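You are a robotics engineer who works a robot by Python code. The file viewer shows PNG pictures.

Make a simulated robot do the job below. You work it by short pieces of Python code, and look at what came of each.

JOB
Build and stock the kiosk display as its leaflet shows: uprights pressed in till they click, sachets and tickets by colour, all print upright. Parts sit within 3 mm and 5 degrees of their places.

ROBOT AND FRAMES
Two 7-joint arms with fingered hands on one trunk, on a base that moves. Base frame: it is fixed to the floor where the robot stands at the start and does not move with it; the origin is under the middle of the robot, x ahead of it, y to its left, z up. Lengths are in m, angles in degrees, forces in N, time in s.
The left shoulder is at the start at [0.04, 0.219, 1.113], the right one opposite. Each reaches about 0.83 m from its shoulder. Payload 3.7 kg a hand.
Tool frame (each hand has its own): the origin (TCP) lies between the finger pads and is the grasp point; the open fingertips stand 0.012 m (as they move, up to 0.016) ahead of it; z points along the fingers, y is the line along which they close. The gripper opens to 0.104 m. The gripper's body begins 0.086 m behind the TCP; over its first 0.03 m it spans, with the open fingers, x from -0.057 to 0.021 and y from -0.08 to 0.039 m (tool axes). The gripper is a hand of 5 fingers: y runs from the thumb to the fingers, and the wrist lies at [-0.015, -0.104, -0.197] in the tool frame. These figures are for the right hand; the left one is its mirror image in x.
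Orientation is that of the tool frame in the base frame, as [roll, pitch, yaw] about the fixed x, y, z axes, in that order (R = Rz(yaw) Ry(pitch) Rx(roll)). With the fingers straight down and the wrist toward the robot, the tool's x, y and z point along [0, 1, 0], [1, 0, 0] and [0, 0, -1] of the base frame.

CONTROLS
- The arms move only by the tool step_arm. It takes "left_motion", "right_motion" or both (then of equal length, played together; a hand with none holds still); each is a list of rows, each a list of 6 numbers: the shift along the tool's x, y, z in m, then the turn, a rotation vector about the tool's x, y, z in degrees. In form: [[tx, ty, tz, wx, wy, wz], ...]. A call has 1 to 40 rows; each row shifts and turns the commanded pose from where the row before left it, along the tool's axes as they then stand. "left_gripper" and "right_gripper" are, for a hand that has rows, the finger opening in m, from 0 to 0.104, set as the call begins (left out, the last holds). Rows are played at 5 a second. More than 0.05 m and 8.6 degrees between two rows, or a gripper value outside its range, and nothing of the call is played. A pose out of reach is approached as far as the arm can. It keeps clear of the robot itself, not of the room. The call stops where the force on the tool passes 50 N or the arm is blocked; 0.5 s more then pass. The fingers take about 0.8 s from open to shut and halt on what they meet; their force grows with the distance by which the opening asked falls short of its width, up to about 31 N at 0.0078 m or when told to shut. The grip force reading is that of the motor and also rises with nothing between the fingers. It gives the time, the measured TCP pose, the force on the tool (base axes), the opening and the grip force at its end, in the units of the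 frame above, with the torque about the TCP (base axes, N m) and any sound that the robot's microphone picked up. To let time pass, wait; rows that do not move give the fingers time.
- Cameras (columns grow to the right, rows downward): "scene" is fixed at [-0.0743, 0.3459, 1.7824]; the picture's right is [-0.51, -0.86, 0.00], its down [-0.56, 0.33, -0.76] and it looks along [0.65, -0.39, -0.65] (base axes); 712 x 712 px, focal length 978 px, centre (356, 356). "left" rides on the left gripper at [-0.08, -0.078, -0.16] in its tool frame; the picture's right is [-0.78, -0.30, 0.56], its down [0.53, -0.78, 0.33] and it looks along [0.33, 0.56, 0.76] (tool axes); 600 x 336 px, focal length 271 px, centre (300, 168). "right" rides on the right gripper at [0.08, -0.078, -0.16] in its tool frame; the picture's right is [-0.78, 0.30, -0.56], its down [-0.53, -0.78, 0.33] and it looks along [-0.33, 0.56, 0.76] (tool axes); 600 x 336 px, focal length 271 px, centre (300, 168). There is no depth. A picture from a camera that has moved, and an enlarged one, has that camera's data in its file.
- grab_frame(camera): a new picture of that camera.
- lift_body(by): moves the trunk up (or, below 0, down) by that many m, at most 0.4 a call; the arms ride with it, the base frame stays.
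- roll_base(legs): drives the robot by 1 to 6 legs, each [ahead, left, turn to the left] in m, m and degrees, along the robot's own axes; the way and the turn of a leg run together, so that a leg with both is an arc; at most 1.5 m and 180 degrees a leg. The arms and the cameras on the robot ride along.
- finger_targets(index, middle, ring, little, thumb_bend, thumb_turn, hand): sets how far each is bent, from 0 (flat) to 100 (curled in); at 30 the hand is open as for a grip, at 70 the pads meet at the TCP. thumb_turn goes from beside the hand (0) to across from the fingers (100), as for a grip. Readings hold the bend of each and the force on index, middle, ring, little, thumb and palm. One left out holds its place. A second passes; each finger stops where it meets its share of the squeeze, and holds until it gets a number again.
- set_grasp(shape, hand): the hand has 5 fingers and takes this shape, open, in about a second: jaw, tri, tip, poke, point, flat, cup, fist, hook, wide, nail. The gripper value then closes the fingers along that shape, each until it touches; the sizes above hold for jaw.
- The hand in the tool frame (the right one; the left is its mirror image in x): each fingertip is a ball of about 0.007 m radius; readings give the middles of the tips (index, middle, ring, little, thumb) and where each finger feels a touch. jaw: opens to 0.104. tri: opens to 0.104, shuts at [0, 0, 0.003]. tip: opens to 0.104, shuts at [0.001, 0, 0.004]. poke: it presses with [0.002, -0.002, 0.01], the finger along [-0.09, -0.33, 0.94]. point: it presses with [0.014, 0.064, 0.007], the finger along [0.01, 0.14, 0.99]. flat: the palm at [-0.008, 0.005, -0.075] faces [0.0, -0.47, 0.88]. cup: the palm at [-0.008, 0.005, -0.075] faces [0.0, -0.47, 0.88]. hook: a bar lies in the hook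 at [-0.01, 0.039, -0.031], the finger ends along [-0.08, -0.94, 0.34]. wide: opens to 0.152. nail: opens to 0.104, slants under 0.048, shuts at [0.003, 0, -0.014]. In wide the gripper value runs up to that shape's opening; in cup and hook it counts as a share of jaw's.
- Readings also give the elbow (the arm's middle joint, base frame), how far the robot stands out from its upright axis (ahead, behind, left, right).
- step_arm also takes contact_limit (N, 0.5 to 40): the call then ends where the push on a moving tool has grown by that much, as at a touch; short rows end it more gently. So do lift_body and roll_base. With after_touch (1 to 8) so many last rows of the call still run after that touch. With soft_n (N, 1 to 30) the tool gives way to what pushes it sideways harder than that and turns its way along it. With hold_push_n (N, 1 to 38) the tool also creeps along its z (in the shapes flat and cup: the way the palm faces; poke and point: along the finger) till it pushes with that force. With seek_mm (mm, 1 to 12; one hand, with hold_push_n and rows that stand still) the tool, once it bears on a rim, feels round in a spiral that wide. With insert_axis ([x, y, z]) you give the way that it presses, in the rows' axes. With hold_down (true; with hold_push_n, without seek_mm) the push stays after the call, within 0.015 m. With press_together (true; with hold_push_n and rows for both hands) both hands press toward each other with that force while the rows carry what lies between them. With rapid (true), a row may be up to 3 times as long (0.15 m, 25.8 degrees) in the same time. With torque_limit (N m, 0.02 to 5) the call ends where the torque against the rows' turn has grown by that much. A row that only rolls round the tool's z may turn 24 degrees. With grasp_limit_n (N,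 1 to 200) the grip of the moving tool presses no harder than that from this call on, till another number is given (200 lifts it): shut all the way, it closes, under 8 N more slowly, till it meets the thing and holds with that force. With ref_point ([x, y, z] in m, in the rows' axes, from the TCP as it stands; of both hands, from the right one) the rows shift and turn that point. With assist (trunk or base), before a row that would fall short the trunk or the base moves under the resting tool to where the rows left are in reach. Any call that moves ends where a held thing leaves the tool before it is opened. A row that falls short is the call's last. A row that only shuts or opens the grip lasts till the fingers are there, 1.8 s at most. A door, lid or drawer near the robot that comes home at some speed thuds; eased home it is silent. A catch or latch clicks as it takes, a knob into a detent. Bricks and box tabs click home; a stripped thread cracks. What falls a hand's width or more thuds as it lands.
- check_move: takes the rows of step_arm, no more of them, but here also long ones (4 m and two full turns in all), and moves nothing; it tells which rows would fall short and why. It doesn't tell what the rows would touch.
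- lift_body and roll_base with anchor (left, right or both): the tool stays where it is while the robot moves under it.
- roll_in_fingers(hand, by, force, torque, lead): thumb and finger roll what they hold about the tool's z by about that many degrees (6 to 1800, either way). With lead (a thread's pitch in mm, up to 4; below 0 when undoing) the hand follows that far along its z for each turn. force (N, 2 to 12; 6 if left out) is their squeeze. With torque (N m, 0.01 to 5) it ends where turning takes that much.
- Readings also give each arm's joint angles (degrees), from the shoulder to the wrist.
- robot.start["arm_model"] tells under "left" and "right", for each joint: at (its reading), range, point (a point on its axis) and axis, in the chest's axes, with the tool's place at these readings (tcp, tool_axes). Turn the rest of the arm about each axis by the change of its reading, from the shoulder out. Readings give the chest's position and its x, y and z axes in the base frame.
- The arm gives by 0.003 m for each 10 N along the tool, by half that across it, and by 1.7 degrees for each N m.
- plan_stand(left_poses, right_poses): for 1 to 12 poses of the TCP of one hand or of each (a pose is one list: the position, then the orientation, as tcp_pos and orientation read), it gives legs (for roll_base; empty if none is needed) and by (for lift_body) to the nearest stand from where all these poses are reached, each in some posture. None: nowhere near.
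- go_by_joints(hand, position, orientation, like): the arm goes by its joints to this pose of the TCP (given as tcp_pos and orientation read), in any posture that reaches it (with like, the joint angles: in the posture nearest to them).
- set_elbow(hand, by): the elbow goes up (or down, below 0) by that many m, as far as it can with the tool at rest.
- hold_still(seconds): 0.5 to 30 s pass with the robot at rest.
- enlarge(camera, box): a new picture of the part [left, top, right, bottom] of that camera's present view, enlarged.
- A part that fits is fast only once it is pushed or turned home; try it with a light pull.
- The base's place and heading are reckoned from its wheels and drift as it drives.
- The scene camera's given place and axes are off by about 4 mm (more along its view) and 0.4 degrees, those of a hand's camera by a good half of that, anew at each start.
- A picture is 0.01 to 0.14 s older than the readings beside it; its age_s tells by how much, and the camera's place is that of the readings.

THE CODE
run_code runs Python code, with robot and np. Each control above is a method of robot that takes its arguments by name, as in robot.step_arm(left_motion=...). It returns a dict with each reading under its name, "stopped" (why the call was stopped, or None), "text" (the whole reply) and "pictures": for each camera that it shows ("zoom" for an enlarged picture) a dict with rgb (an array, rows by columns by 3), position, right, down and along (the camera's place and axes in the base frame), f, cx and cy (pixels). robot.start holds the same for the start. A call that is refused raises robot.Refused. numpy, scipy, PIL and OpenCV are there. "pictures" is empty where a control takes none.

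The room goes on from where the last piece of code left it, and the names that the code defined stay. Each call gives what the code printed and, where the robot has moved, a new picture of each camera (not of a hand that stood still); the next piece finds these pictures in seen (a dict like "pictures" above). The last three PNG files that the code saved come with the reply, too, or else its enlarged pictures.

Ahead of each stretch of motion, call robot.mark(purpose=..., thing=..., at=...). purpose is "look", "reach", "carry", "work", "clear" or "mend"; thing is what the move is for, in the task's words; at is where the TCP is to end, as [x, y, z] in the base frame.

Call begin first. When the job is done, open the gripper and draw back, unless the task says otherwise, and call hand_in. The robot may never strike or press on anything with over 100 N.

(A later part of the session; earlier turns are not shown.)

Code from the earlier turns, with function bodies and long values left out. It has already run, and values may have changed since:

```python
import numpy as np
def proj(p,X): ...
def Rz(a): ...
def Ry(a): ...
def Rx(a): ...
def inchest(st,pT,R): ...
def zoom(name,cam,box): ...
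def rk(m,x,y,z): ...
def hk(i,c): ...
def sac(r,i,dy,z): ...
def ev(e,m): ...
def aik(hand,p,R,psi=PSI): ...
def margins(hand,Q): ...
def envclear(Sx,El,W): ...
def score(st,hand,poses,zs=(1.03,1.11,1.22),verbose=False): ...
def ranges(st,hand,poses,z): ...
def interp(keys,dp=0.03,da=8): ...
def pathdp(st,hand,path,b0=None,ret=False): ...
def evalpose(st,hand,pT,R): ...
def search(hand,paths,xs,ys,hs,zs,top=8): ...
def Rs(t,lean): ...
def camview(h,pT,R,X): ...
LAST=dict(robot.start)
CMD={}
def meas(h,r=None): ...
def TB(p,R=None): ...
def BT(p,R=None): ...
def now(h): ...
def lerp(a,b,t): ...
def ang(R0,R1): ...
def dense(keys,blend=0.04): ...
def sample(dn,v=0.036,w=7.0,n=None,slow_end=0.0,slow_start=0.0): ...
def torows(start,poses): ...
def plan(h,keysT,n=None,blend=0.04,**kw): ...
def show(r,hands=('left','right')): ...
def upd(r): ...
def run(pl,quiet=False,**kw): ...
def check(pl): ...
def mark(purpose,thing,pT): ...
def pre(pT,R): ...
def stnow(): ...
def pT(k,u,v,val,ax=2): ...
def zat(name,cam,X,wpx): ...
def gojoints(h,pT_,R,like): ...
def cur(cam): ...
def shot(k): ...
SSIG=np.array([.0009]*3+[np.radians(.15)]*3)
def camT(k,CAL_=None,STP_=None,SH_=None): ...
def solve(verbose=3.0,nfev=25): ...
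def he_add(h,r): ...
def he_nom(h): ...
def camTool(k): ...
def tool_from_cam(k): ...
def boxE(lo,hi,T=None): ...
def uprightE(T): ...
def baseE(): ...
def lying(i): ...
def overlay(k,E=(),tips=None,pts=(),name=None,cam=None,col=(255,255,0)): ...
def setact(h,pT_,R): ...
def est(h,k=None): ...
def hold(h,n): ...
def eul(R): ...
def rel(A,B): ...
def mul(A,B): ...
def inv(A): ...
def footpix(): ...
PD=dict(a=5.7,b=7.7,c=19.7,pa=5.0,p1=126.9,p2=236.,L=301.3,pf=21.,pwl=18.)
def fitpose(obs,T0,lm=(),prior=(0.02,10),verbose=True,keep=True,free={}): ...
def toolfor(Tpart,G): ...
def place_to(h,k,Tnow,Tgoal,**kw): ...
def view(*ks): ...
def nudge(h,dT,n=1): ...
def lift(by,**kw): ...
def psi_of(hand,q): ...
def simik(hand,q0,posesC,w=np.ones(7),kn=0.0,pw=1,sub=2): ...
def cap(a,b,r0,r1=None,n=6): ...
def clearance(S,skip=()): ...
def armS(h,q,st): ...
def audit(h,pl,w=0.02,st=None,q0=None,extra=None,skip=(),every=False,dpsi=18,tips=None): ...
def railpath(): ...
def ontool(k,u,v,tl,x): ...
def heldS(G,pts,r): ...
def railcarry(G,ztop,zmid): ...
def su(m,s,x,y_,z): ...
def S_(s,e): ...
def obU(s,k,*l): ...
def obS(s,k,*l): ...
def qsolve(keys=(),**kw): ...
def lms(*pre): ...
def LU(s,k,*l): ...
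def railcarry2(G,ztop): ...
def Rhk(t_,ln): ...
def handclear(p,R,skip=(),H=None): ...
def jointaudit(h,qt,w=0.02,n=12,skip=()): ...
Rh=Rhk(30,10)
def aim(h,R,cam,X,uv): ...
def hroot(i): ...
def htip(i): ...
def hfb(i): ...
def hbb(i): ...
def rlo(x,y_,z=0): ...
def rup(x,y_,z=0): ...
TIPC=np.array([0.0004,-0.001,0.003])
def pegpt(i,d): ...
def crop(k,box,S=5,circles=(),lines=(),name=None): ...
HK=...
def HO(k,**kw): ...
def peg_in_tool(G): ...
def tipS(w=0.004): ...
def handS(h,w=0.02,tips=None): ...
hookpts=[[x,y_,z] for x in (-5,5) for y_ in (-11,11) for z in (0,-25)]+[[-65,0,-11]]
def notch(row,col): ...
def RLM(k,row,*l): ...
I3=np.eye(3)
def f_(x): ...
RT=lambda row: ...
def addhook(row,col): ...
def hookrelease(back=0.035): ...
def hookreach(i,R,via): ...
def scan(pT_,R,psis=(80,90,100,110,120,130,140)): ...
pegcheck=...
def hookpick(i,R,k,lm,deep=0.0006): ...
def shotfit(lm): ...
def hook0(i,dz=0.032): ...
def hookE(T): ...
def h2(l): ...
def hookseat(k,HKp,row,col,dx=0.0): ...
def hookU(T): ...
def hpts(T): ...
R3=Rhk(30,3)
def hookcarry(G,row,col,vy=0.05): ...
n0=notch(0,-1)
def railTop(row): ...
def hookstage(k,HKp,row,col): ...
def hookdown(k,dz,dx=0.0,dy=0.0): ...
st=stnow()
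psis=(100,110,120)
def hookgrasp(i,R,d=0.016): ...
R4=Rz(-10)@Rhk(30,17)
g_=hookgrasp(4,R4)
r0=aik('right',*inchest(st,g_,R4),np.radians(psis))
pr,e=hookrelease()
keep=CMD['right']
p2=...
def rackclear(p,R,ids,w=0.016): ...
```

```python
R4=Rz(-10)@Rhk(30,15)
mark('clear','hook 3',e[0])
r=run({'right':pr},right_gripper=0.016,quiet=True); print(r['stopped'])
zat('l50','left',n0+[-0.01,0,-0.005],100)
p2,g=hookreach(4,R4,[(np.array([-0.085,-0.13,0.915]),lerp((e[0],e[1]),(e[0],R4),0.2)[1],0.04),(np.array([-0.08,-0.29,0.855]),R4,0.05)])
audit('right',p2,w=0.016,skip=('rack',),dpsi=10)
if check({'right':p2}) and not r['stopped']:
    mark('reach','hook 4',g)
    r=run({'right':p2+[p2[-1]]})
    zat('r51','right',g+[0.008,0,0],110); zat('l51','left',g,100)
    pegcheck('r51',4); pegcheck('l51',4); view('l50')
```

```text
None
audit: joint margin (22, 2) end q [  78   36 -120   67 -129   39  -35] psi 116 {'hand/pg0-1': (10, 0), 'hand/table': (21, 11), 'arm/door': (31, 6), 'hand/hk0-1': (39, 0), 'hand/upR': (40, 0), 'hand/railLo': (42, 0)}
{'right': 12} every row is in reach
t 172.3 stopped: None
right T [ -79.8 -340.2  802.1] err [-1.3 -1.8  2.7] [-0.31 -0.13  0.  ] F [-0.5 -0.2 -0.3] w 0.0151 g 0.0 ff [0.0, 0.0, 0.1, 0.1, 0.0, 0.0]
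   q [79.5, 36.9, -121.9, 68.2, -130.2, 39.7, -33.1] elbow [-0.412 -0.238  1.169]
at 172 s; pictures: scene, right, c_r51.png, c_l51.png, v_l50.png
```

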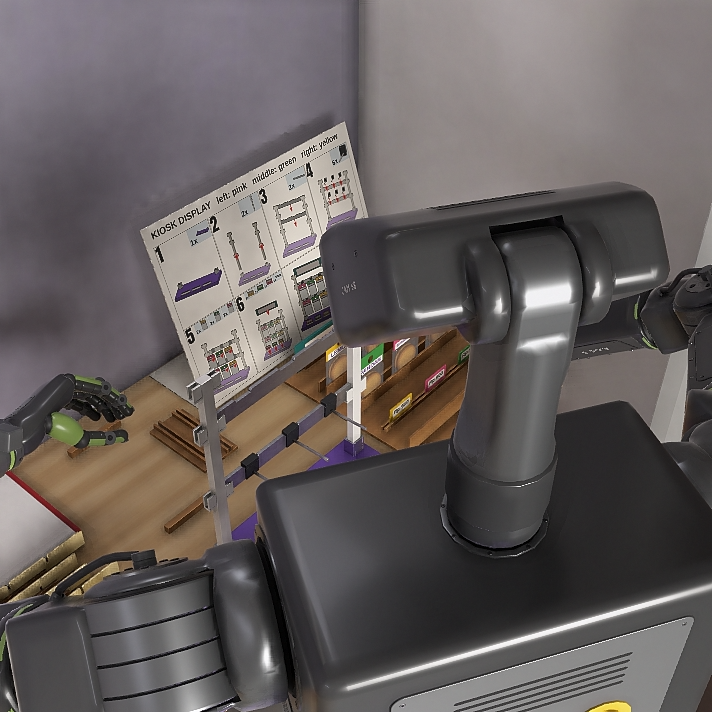

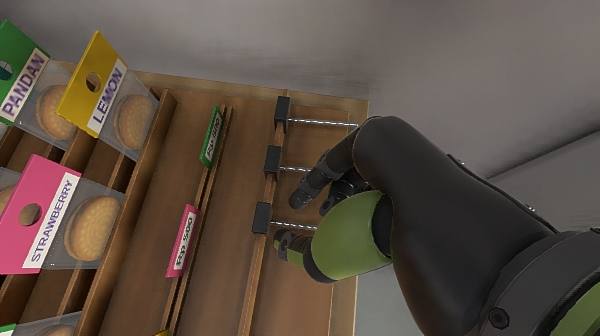

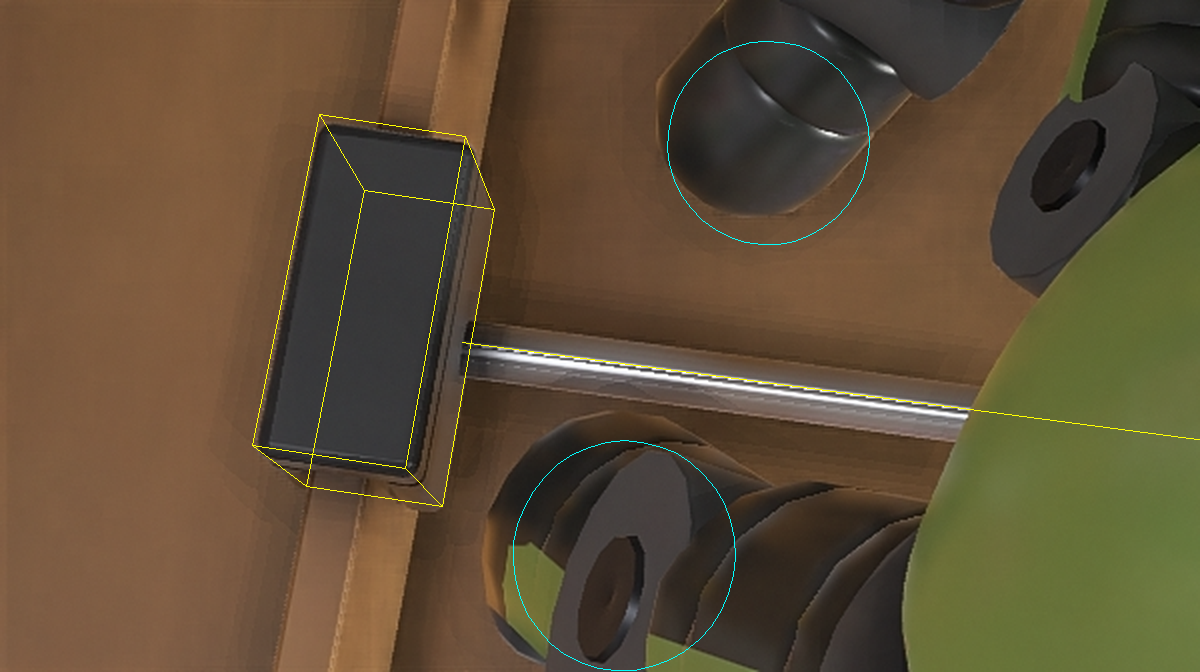

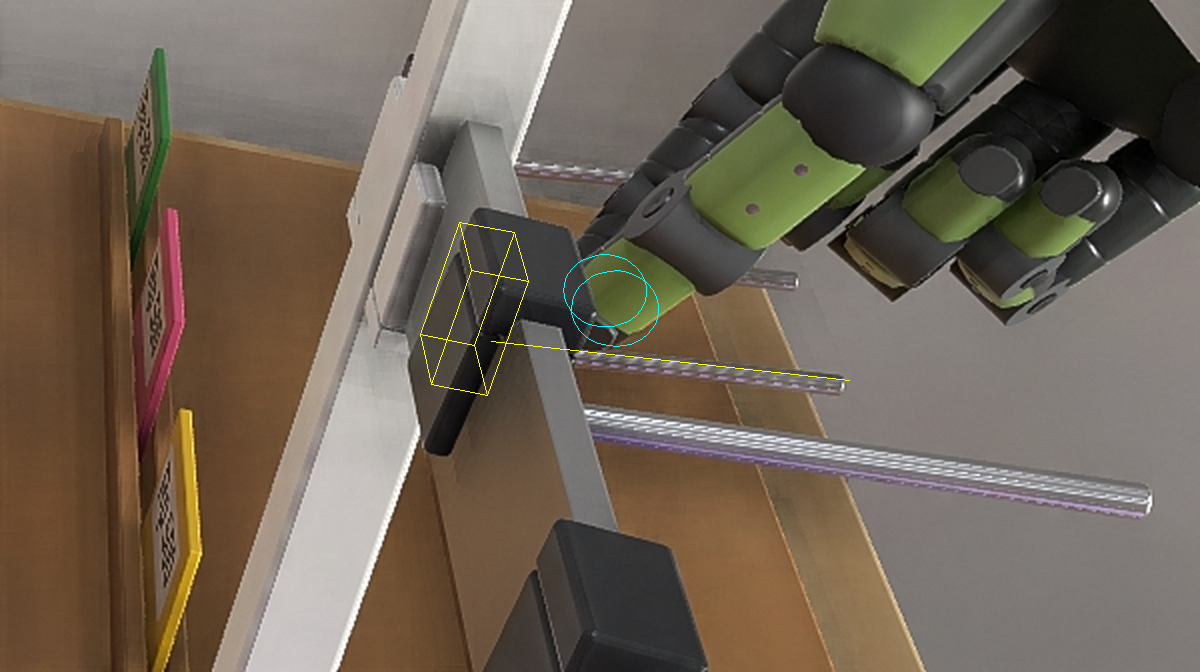

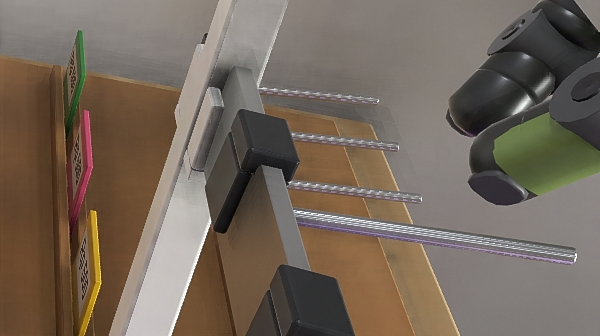

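```python
lm=h2([('r51',hk(4,'BR'),318,122),('r51',hk(4,'FR'),466,141),('r51',hk(4,'FL'),410,476),('r51',hk(4,'BL'),255,452),('r51',hroot(4),467,349),('r51',hfb(4),437,513)])
g=hookpick(4,R4,'r51',lm)
if g is not None and LAST['right_finger forces'][0]>1.5:
    mark('carry','hook 4',notch(1,1)+[-0.022,0,-0.01])
    pr=plan('right',[(g+[0,0,0.032],R4)],v=0.008)
    r=run({'right':pr+[pr[-1]]})
    zoom('r52','right',[225,178,335,240]); zat('l52','left',g+[-0.01,0,0.032],100)
    k=cur('left'); print([proj(camT(k),notch(1,c)).round() for c in (1,0,-1)]); view(k,'r52','l52')
```

```text
shotfit rms 0.7 {'right': ([-0.1, -0.2, 0.2], [0.04, -0.01, 0.07])}
cam [ -78.885  -339.1951  800.7217] read [ -79.8119 -340.1949  802.1   ]
t 175.3 stopped: None
right T [ -76.3 -339.2  787.8] err [ 1.9 -0.9 -0.1] [-0.06 -0.21  0.05] F [0.5 0.3 2.4] w 0.0002 g 3.5 ff [3.0, 0.0, 0.1, 0.0, 3.6, 0.1]
   q [77.6, 35.6, -121.5, 65.6, -130.4, 38.0, -32.9] elbow [-0.406 -0.236  1.158]
right_touch [[-0.0001, -0.0001, 0.0051], None, None, None, [0.0, -0.0043, 0.0042]]
t 177.3 stopped: None
right T [ -77.6 -338.3  819.3] err [ 0.6  0.  -0.6] [-0.06 -0.21  0.05] F [-0.9  0.4  0.2] w 0.0002 g 6.2 ff [0.1, 0.0, 0.0, 0.1, 0.1, 0.0]
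   q [81.5, 38.4, -121.1, 70.9, -129.2, 41.3, -34.3] elbow [-0.417 -0.24   1.18 ]
[array([526., 120.]), array([498.,  99.]), array([481.,  86.])]
at 178 s; pictures: scene, right, v_l_cur.png, v_r52.png, v_l52.png
```

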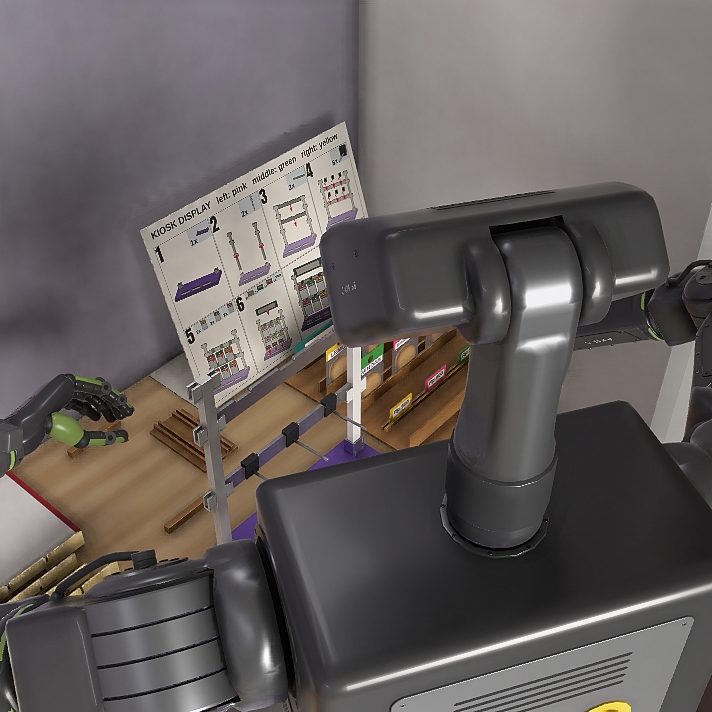

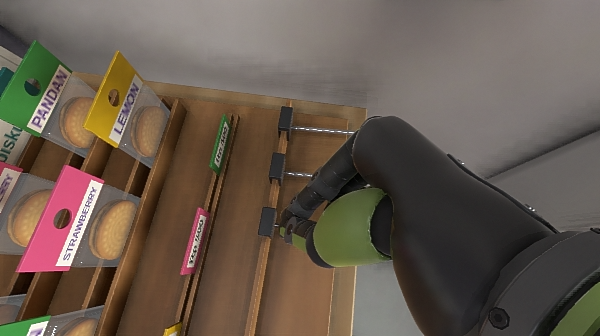

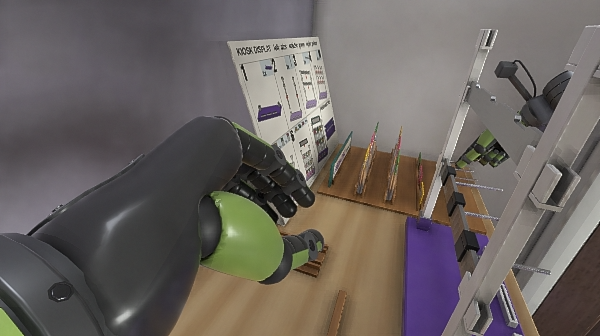

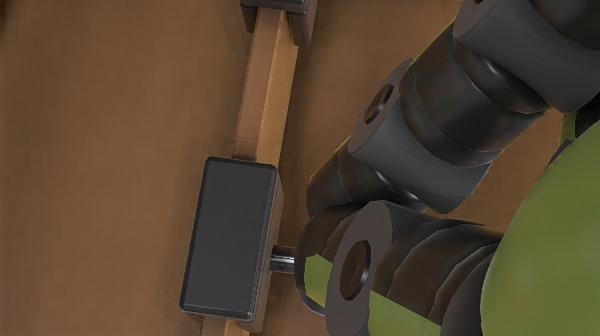

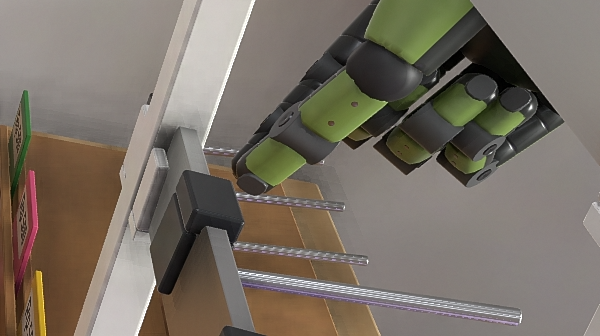

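```python
print(LAST['right_fingertips'],LAST['right_bend'])
zoom('r52a','right',[215,190,315,246]); zoom('r52b','right',[250,100,400,184]); zoom('r52c','right',[150,105,280,178])
def hookrackE(i): return hookE(hook0(i,0))
crop('r52a',(0,0,600,336),2,lines=hookrackE(4)); crop('r52b',(0,0,600,336),2,lines=hookrackE(5)+hookrackE(6)); print(SSIG)
```

```text
[[0.0022, 0.0015, 0.0039], [-0.0077, -0.0035, -0.0575], [-0.0247, -0.0051, -0.0627], [-0.0367, -0.0064, -0.0694], [-0.0001, -0.0054, 0.0018]] [70.0, 99.0, 100.0, 100.0, 70.0, 100.0]
[0.0009 0.0009 0.0009 0.0026 0.0026 0.0026]
at 180 s; pictures: c_r52a.png, c_r52b.png
```

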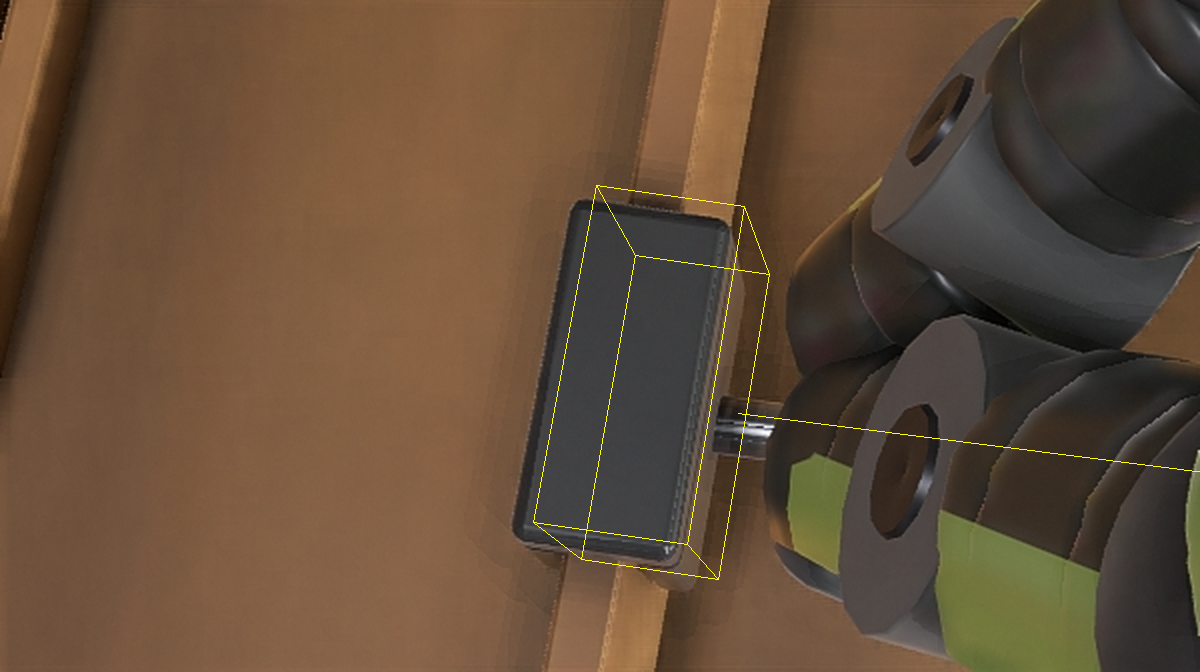

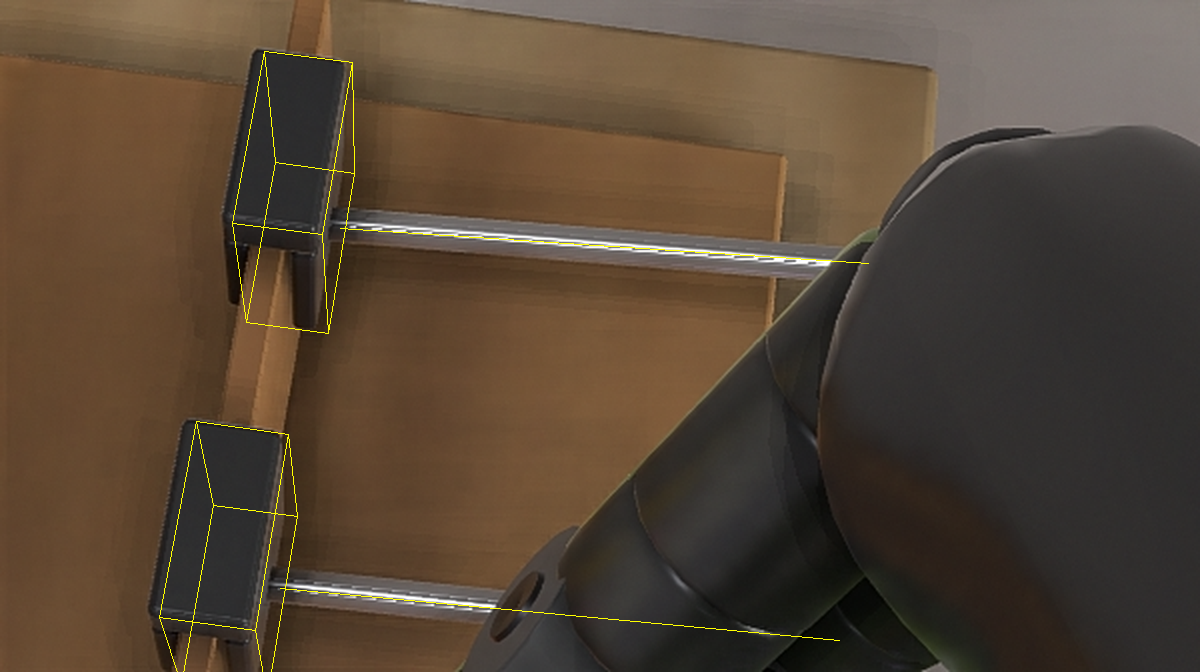

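```python
o=h2(HO('r52a',BR=(574,198),FR=(730,220),FL=(676,559),BL=(512,536),root=(717,427),fb=(690,594)))
lm=h2([('r52b',hk(6,'BR'),253,48),('r52b',hk(6,'FR'),345,59),('r52b',hk(6,'FL'),313,231),('r52b',hk(6,'BL'),222,219),('r52b',hfb(6),319,330),('r52b',hroot(6),333,224),('r52b',hk(5,'BR'),183,418),('r52b',hk(5,'FR'),279,430),('r52b',hk(5,'FL'),246,626),('r52b',hk(5,'BL'),149,613),('r52b',hroot(5),272,585)])
T4=fitpose(o,hook0(4,0),lm,prior=([0.0005,0.003,0.0002],[0.3,1,2])); print(hook0(4,0)[0])
tl=tool_from_cam('r52a'); print('cam',tl[0]*1000,'read',now('right')[0]*1000)
setact('right',*lerp(now('right'),tl,0.8))
dy=T4[0][1]-hook0(4,0)[0][1]
R4=Rz(-8)@Rhk(30,13); g=hookgrasp(4,R4)+[0,dy,0]+R4[:,2]*0.0025
mark('mend','hook 4',g)
r=run({'right':plan('right',[(g+[0,0,0.013],R4,0.004),(g,R4)],v=0.006)},right_gripper=0.015,contact_limit=3.5)
zat('r53','right',g+[0.008,0,0],110); zat('l53','left',g,70); zoom('r53b','right',[250,60,400,144])
pegcheck('r53',4); pegcheck('l53',4); crop('r53b',(0,0,600,336),2,lines=hookrackE(5)+hookrackE(6))
```

```text
fit p [ -55.6 -336.   803.2] eul [ 0.16 -1.52  0.17] rms 1.0 sd [0.19 0.23 0.2 ] [0.26 0.44 0.45] {}
[-0.0555 -0.3372  0.8032]
cam [ -76.8827 -337.9346  818.9544] read [ -77.578  -338.3215  819.3   ]
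t 182.4 stopped: None
right T [ -77.4 -337.3  785.7] err [-0.3 -0.3 -0.6] [ 0.38  0.16 -0.37] F [ 0.1  0.1 -0.3] w 0.0135 g 0.2 ff [0.0, 0.0, 0.0, 0.1, 0.1, 0.0]
   q [78.4, 35.1, -123.4, 66.2, -132.0, 38.2, -32.0] elbow [-0.406 -0.237  1.16 ]
at 182 s; pictures: scene, right, c_r53.png, c_l53.png, c_r53b.png
```

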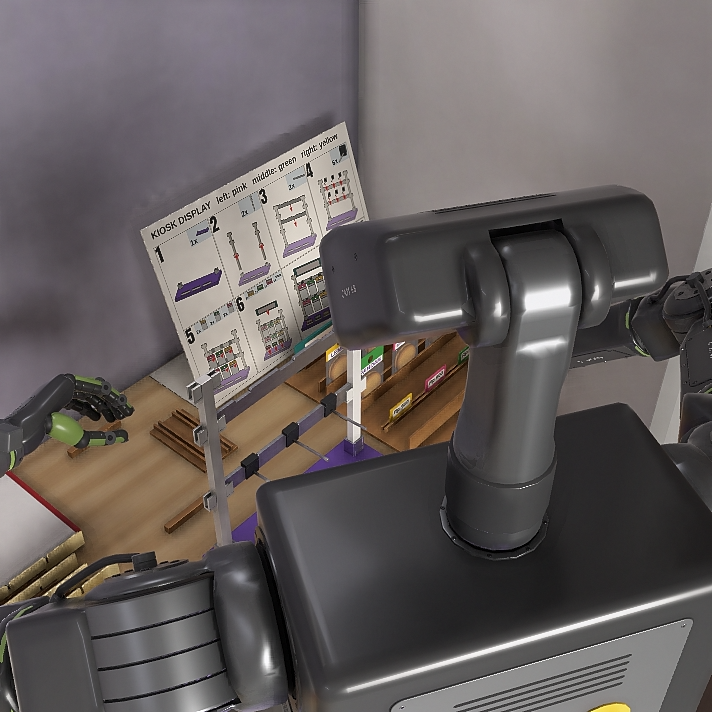

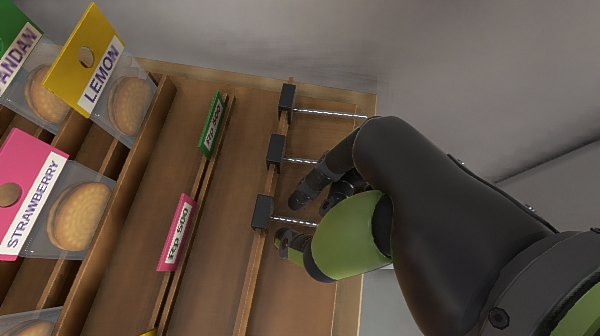

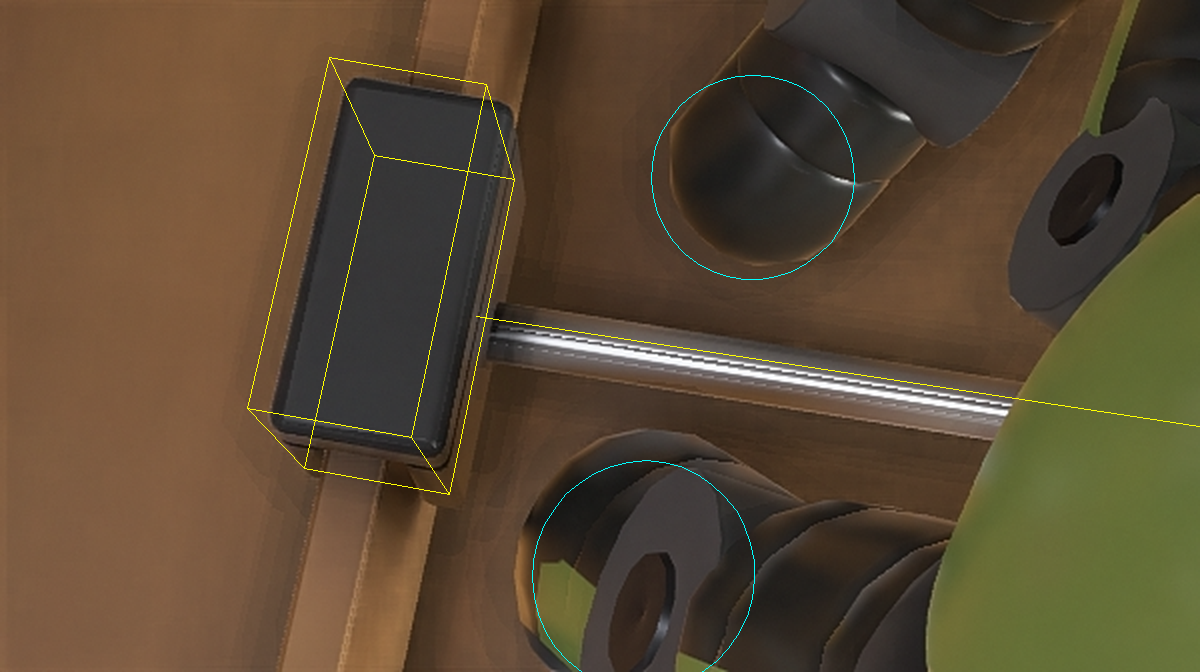

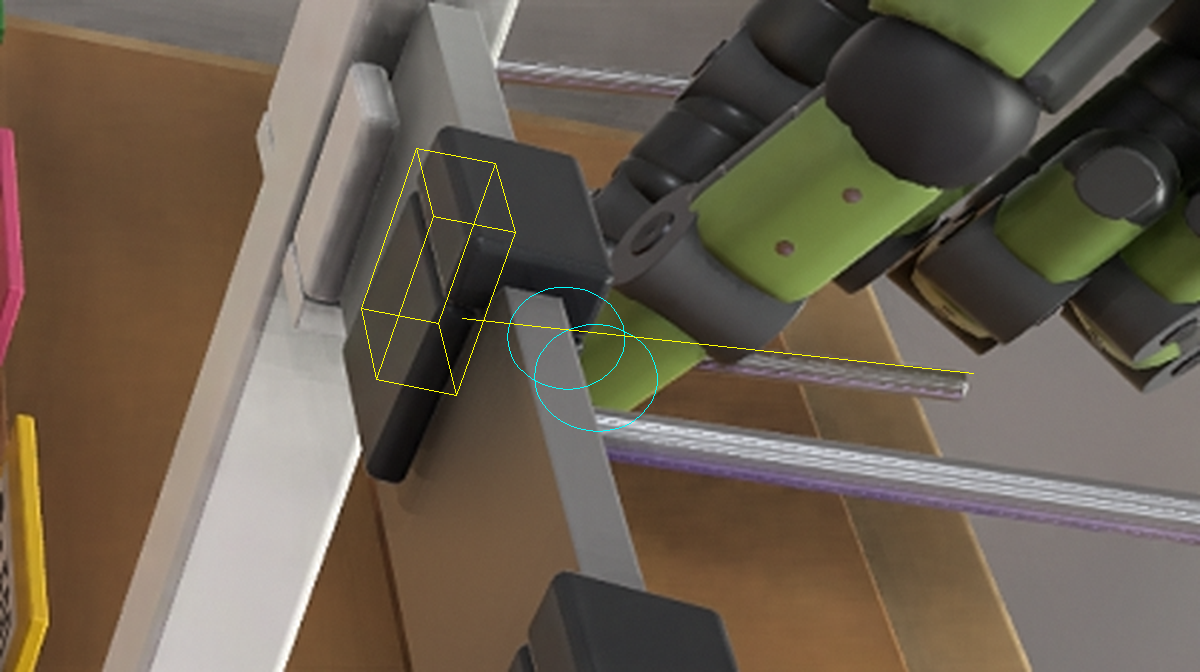

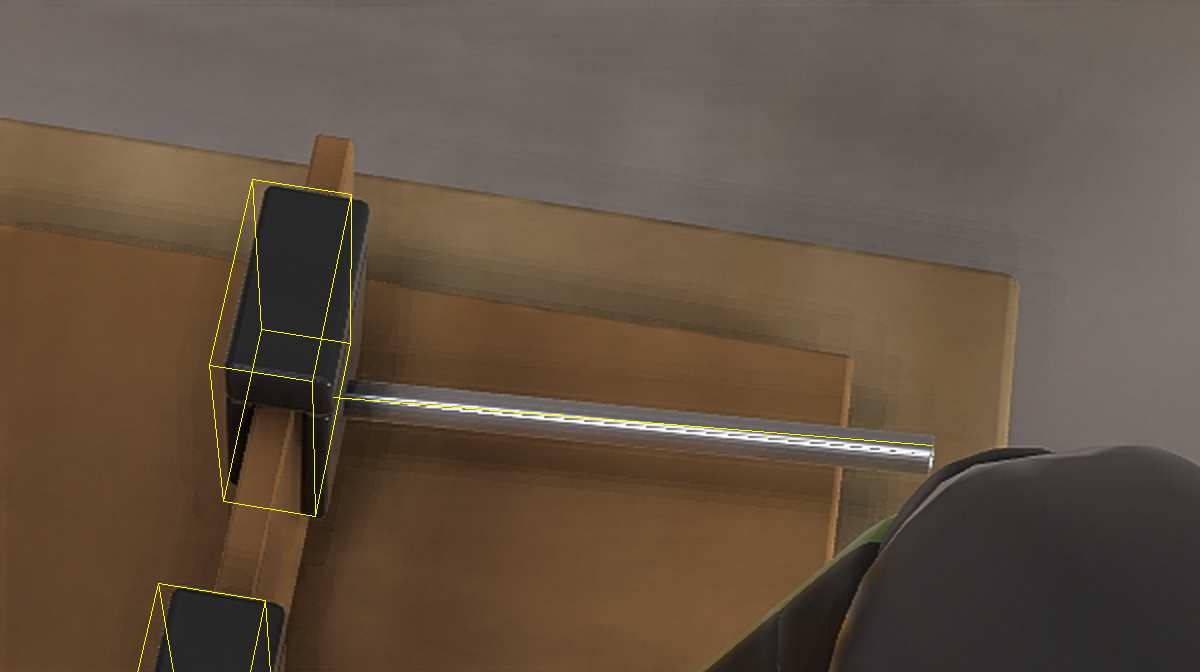

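```python
r=run({'right':hold('right',5)},right_gripper=0.0,grasp_limit_n=6); print(LAST['right_fingertips'])
if LAST['right_finger forces'][0]>4.0:
    mark('carry','hook 4',notch(1,1)+[-0.022,0,-0.01])
    pr=plan('right',[(g+[0,0,0.033],R4)],v=0.008)
    r=run({'right':pr+[pr[-1]]})
zoom('r54','right',[225,178,335,240]); zat('l54','left',g+[-0.01,0,0.032],80)
```

```text
t 184.2 stopped: None
right T [ -76.6 -339.1  785.9] err [ 0.6 -2.1 -0.4] [ 0.38  0.16 -0.47] F [ 0.  -0.5 -0.2] w 0.0003 g 5.9 ff [5.0, 0.1, 0.1, 0.0, 4.8, 0.0]
   q [78.4, 35.2, -123.5, 66.2, -132.0, 38.2, -31.9] elbow [-0.406 -0.237  1.16 ]
right_touch [[0.0026, 0.0011, 0.0035], None, None, None, [0.0003, -0.003, 0.0034]]
[[0.0025, 0.006, 0.0044], [-0.0086, -0.0051, -0.056], [-0.0246, -0.0063, -0.0644], [-0.0357, -0.0074, -0.0686], [-0.0007, -0.0087, 0.0029]]
t 185.7 stopped: None
right T [ -78.2 -339.9  820.5] err [-1.1 -2.9  1.2] [ 0.38  0.16 -0.47] F [ 0.2 -0.5  0. ] w 0.0002 g 6.6 ff [5.1, 0.0, 0.0, 0.0, 5.1, 0.0]
   q [82.7, 38.0, -123.0, 71.6, -130.2, 41.4, -34.0] elbow [-0.415 -0.241  1.183]
right_touch [[0.0021, 0.0012, 0.0022], None, None, None, [0.0002, -0.0026, 0.003]]
at 186 s; pictures: scene, right, 518_zoom.png, 520_zoom.png
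```

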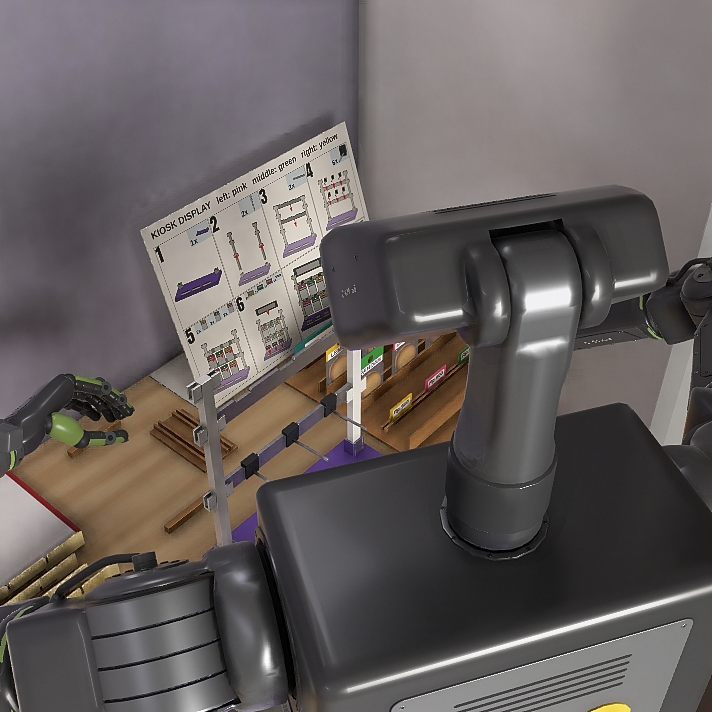

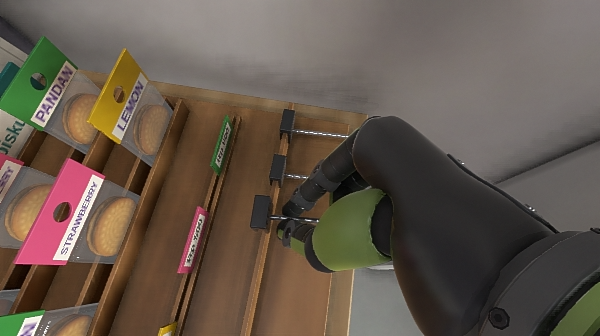

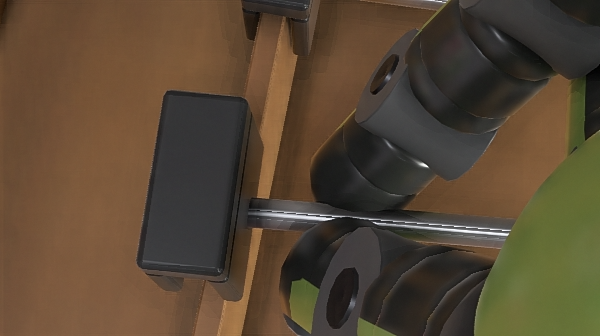

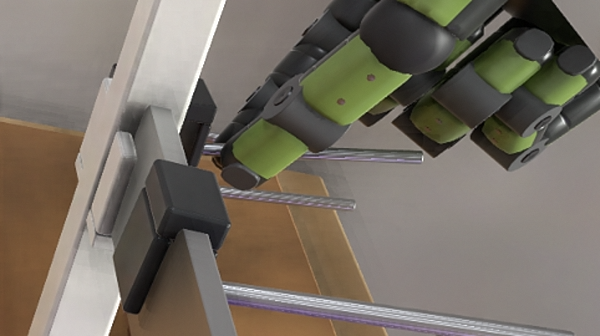

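```python
o=HO('r54',BR=(165,89),FR=(249,97),FL=(223,273),BL=(136,264),fb=(240,302),bb=(163,290),root=(250,213),fbr=(264,147))+HO('l54',tip=(422,158),FL=(217,108),FR=(200,77))
lm=[('l54',htip(5),354,206),('r54',hfb(5),308,56)]
HKp=fitpose(o,hook0(4),lm)
tl=tool_from_cam('r54'); G=rel(tl,HKp); print(peg_in_tool(G))
setact('right',*lerp(now('right'),tl,0.7))
def hookcarry2(G,col):
    hov=toolfor((notch(1,col)+[-0.0005,0,0.028],np.eye(3)),G); s=BT(*CMD['right'])
    v1=(np.array([-0.075,-0.20,0.97]),lerp(s,hov,0.4)[1],0.07)
    v2=(hov[0]+[-0.042,-0.015,0.004],hov[1],0.035)
    return plan('right',[v1,v2,hov],slow_end=0.05,v=0.032,slow_start=0.02),hov
pr,hov=hookcarry2(G,1); audit('right',pr,w=0.002,extra=heldS(G,hookpts,0.0005),skip=('rack',),dpsi=10,every=True); ok=check({'right':pr}); print(eul(hov[1]@R4.T))
```

```text
fit p [ -54.5 -337.5  836.6] eul [0.59 0.87 3.52] rms 1.4 sd [0.25 0.32 0.54] [0.36 0.31 0.36] {}
(np.float64(0.015327024808421318), array([ 0.0014,  0.0008, -0.0014]))
0 [-0.077 -0.335  0.825] [  82   38 -122   72 -130   42  -34] 117 24
1 [-0.077 -0.322  0.839] [  84   39 -122   76 -131   45  -32] 115 25
2 [-0.077 -0.301  0.861] [  87   40 -121   83 -131   50  -29] 114 26
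3 [-0.076 -0.28   0.884] [  89   40 -120   89 -131   55  -28] 113 26
4 [-0.076 -0.259  0.906] [  92   41 -119   94 -130   59  -26] 112 27
5 [-0.076 -0.238  0.928] [  94   40 -118   98 -129   64  -24] 111 29
6 [-0.075 -0.215  0.948] [  96   39 -117  102 -128   68  -22] 111 30
7 [-0.074 -0.19   0.965] [  98   38 -115  105 -126   72  -19] 111 31
8 [-0.073 -0.162  0.978] [  99   35 -114  108 -125   77  -16] 112 33
9 [-0.072 -0.133  0.988] [ 100   32 -112  110 -123   80  -12] 112 33
10 [-0.071 -0.104  0.996] [ 100   28 -111  112 -121   84   -9] 113 31
11 [-0.07  -0.075  1.005] [ 100   24 -109  113 -119   87   -5] 114 27
12 [-0.069 -0.045  1.013] [ 101   20 -108  113 -117   90   -2] 115 24
13 [-0.068 -0.016  1.021] [ 101   16 -106  113 -115   93    1] 117 21
14 [-0.067  0.014  1.029] [ 102   11 -104  112 -112   96    4] 118 19
15 [-0.063  0.043  1.036] [ 102    6 -102  110 -110   98    6] 119 17
16 [-0.048  0.063  1.039] [ 102    2 -102  105 -109   98    6] 119 16
17 [-0.033  0.068  1.038] [ 102    0 -102  101 -109   97    4] 120 17
18 [-0.025  0.071  1.037] [ 102   -1 -102   99 -109   97    3] 120 18
19 [-0.023  0.072  1.037] [ 102   -1 -102   98 -109   96    3] 120 18
audit: joint margin (16, 16) end q [ 102   -1 -102   98 -109   96    3] psi 120 {'held/railUp': (1, 18), 'hand/railUp': (12, 19), 'hand/upL': (19, 19), 'held/upL': (21, 19), 'arm/door': (27, 4), 'held/upR': (37, 10)}
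{'right': 20} every row is in reach
[-0.04 -0.81 -3.99]
at 186 s; pictures: scene
```

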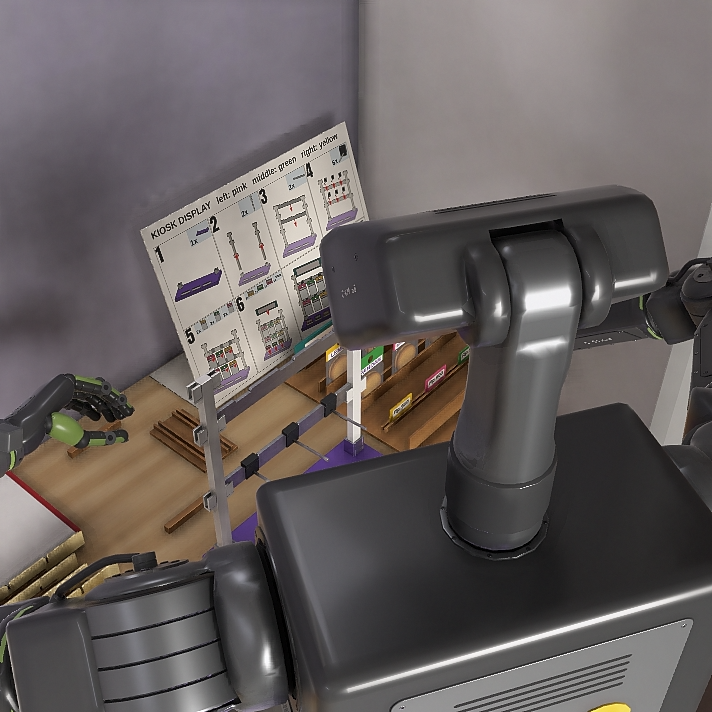

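```python
mark('carry','hook 4',hov[0])
r=run({'right':pr+[pr[-1]]})
n0=notch(1,1); c0=n0+[0,0,0.012]
zat('r55','right',c0+[-0.005,0,0.004],110); zat('l55','left',c0+[-0.002,0,0],140)
Th=mul(tool_from_cam('r55'),G); print(Th[0],eul(Th[1]))
for k in ('r55','l55'): crop(k,(0,0,600,336),2,lines=hookE(Th)+railTop(1))
```

```text
t 190.3 stopped: None
right T [ -25.2   73.2 1035.7] err [-2.2  1.2 -1.1] [-0.33  0.17  0.42] F [ 0.3 -0.2 -0.4] w 0.0007 g 3.3 ff [2.5, 0.0, 0.0, 0.0, 2.5, 0.0]
   q [102.4, -1.5, -102.2, 99.6, -109.3, 97.5, 3.1] elbow [-0.259 -0.092  1.285]
right_touch [[0.0027, 0.0012, 0.0029], None, None, None, [0.0016, -0.003, 0.0028]]
[-0.002   0.0745  1.0513] [-0.25  0.17  0.55]
at 190 s; pictures: scene, right, c_r55.png, c_l55.png
```

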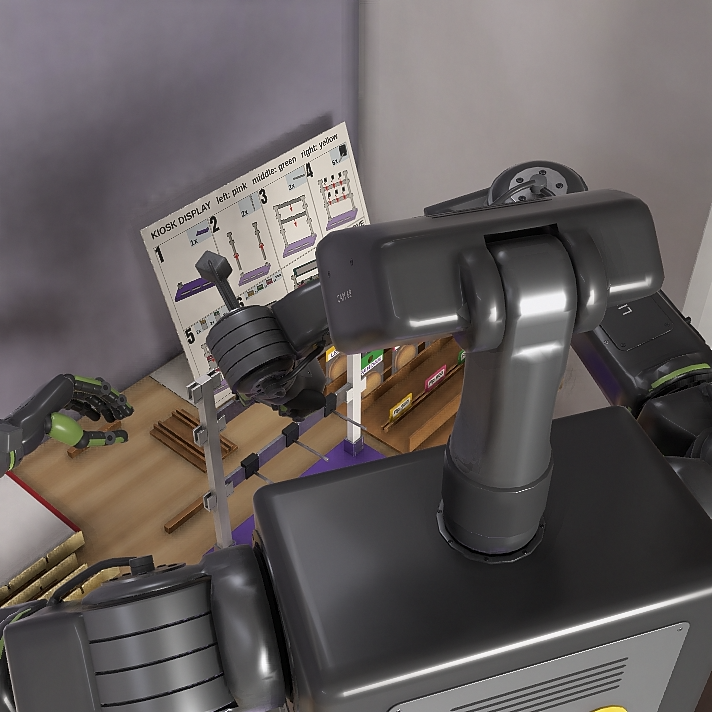

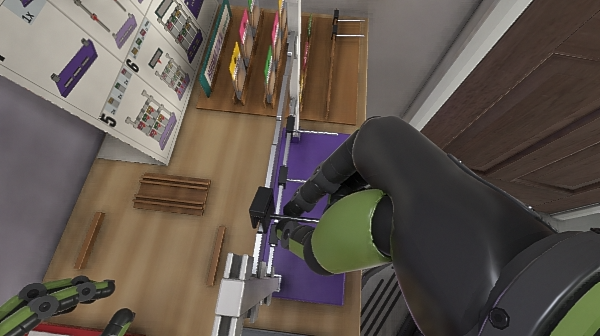

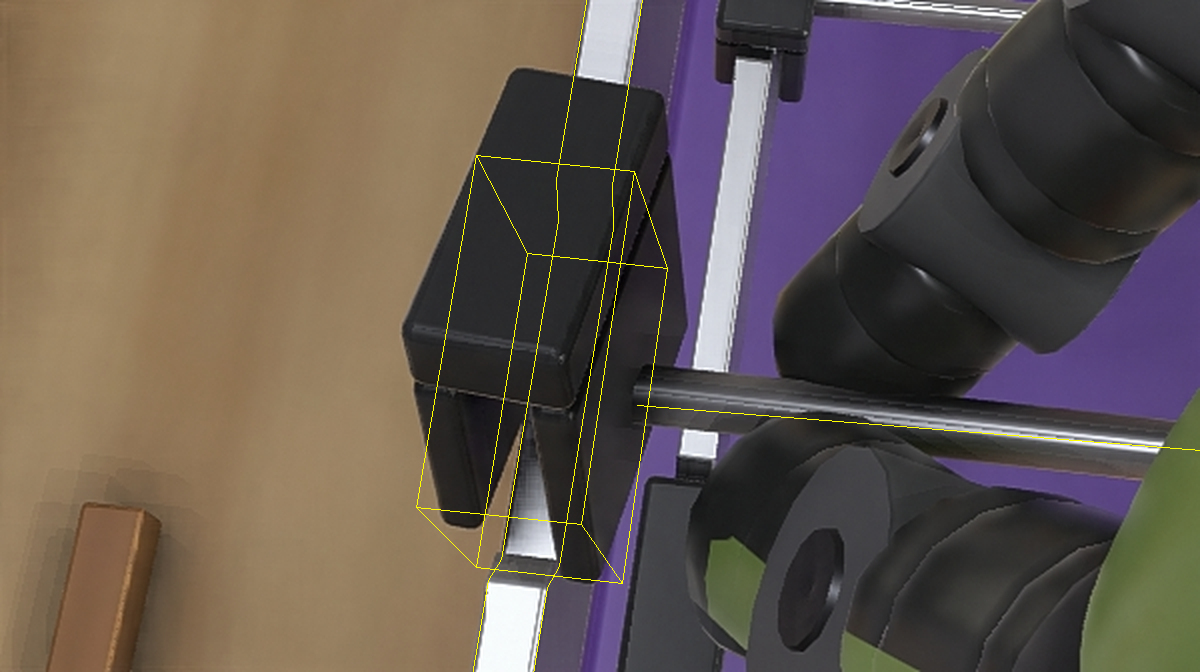

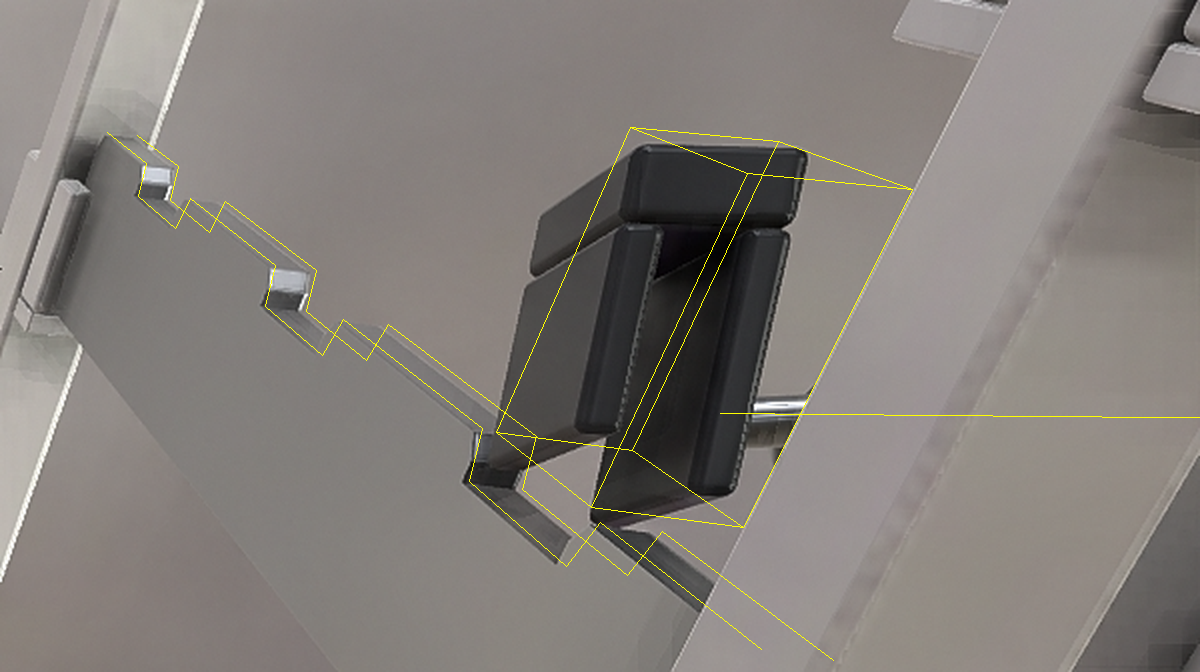

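```python
HK['fir']='-2.4,-hw,-hf'
o=h2(HO('r55',BR=(515,67),FR=(662,92),FL=(566,360),BL=(401,328),fb=(598,582),bb=(448,525),fbr=(688,328),root=(642,397))+HO('l55',BL=(638,145),FL=(808,149),BR=(541,217),fb=(733,497),bb=(574,431),fir=(590,524)))
lm=h2(RLM('r55',1,(2,86,488,581),(-2,86,543,587))+RLM('l55',1,(2,86,596,524),(2,58,476,432),(2,-14,271,268),(-2,-14,307,271),(2,-86,143,166),(-2,-86,171,167),(2,-115,106,136)))
HKp=fitpose(o,(Th[0],Rx(25)),lm,prior=(0.02,30)); print(n0); hpts(HKp)
for e_ in ('-hd,-hw,-hf','-hd,hw,-hf','hd,-hw,-hb','hd,hw,-hb'): print(e_,(HKp[0]+HKp[1]@ev(e_,PD))*1000)
tl=tool_from_cam('r55'); G=rel(tl,HKp); print(peg_in_tool(G)); print(LAST['right_fingertips'])
goal=toolfor((n0+[0,0,0.002],I3),G); print(goal[0],eul(goal[1]@tl[1].T),handclear(*goal,skip=('railUp',),H=handS('right',0.016)))
for dz in (0.002,0.025):
    goal=toolfor((n0+[0,0,dz],I3),G); r0=aik('right',*inchest(stnow(),*goal),np.radians([110,120,130,140])); print([(r0[0][j,1].astype(int).tolist(),round(margins('right',r0[0][j,1]))) for j in range(4)])
for k in ('r55','l55'): crop(k,(0,0,600,336),2,lines=hookU(HKp)+railTop(1))
```

```text
fit p [  -0.7   65.5 1047.5] eul [22.73  5.61 -5.17] rms 1.4 sd [0.13 0.17 0.17] [0.31 0.28 0.29] {}
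[0.     0.0718 1.0254]
root [  -6.6   73.4 1030.5]; tip [ -66.1   75.6 1044.1]; frontInnerTip [  -4.4   75.5 1024.8]; backInnerTip [   0.5   73.7 1027.6]; TF [  -5.5   65.9 1048. ]; 
-hd,-hw,-hf [  -8.2237   65.8803 1020.8518]
-hd,hw,-hf [  -5.6148   85.6487 1029.1562]
hd,-hw,-hb [   1.6901   63.5699 1023.2372]
hd,hw,-hb [   4.299    83.3384 1031.5415]
(np.float64(0.01591856221019991), array([ 0.0013,  0.0011, -0.0011]))
[[0.0003, 0.0064, 0.0043], [-0.0101, -0.0036, -0.054], [-0.0244, -0.0065, -0.0615], [-0.0361, -0.0065, -0.0664], [0.0014, -0.009, 0.0022]]
[-0.0231  0.0722  1.0109] [-23.17  -3.16   6.95] ('upL', 15)
[([86, -7, -103, 98, -139, 118, -6], -3), ([93, -9, -109, 98, -130, 112, 0], 2), ([100, -12, -114, 98, -122, 106, 4], 9), ([107, -15, -119, 98, -115, 99, 8], 7)]
[([88, -7, -100, 99, -137, 119, -7], -5), ([96, -8, -106, 99, -128, 113, -1], 1), ([103, -11, -112, 99, -120, 107, 2], 8), ([110, -14, -117, 99, -113, 100, 6], 9)]
at 190 s; pictures: c_r55.png, c_l55.png
```

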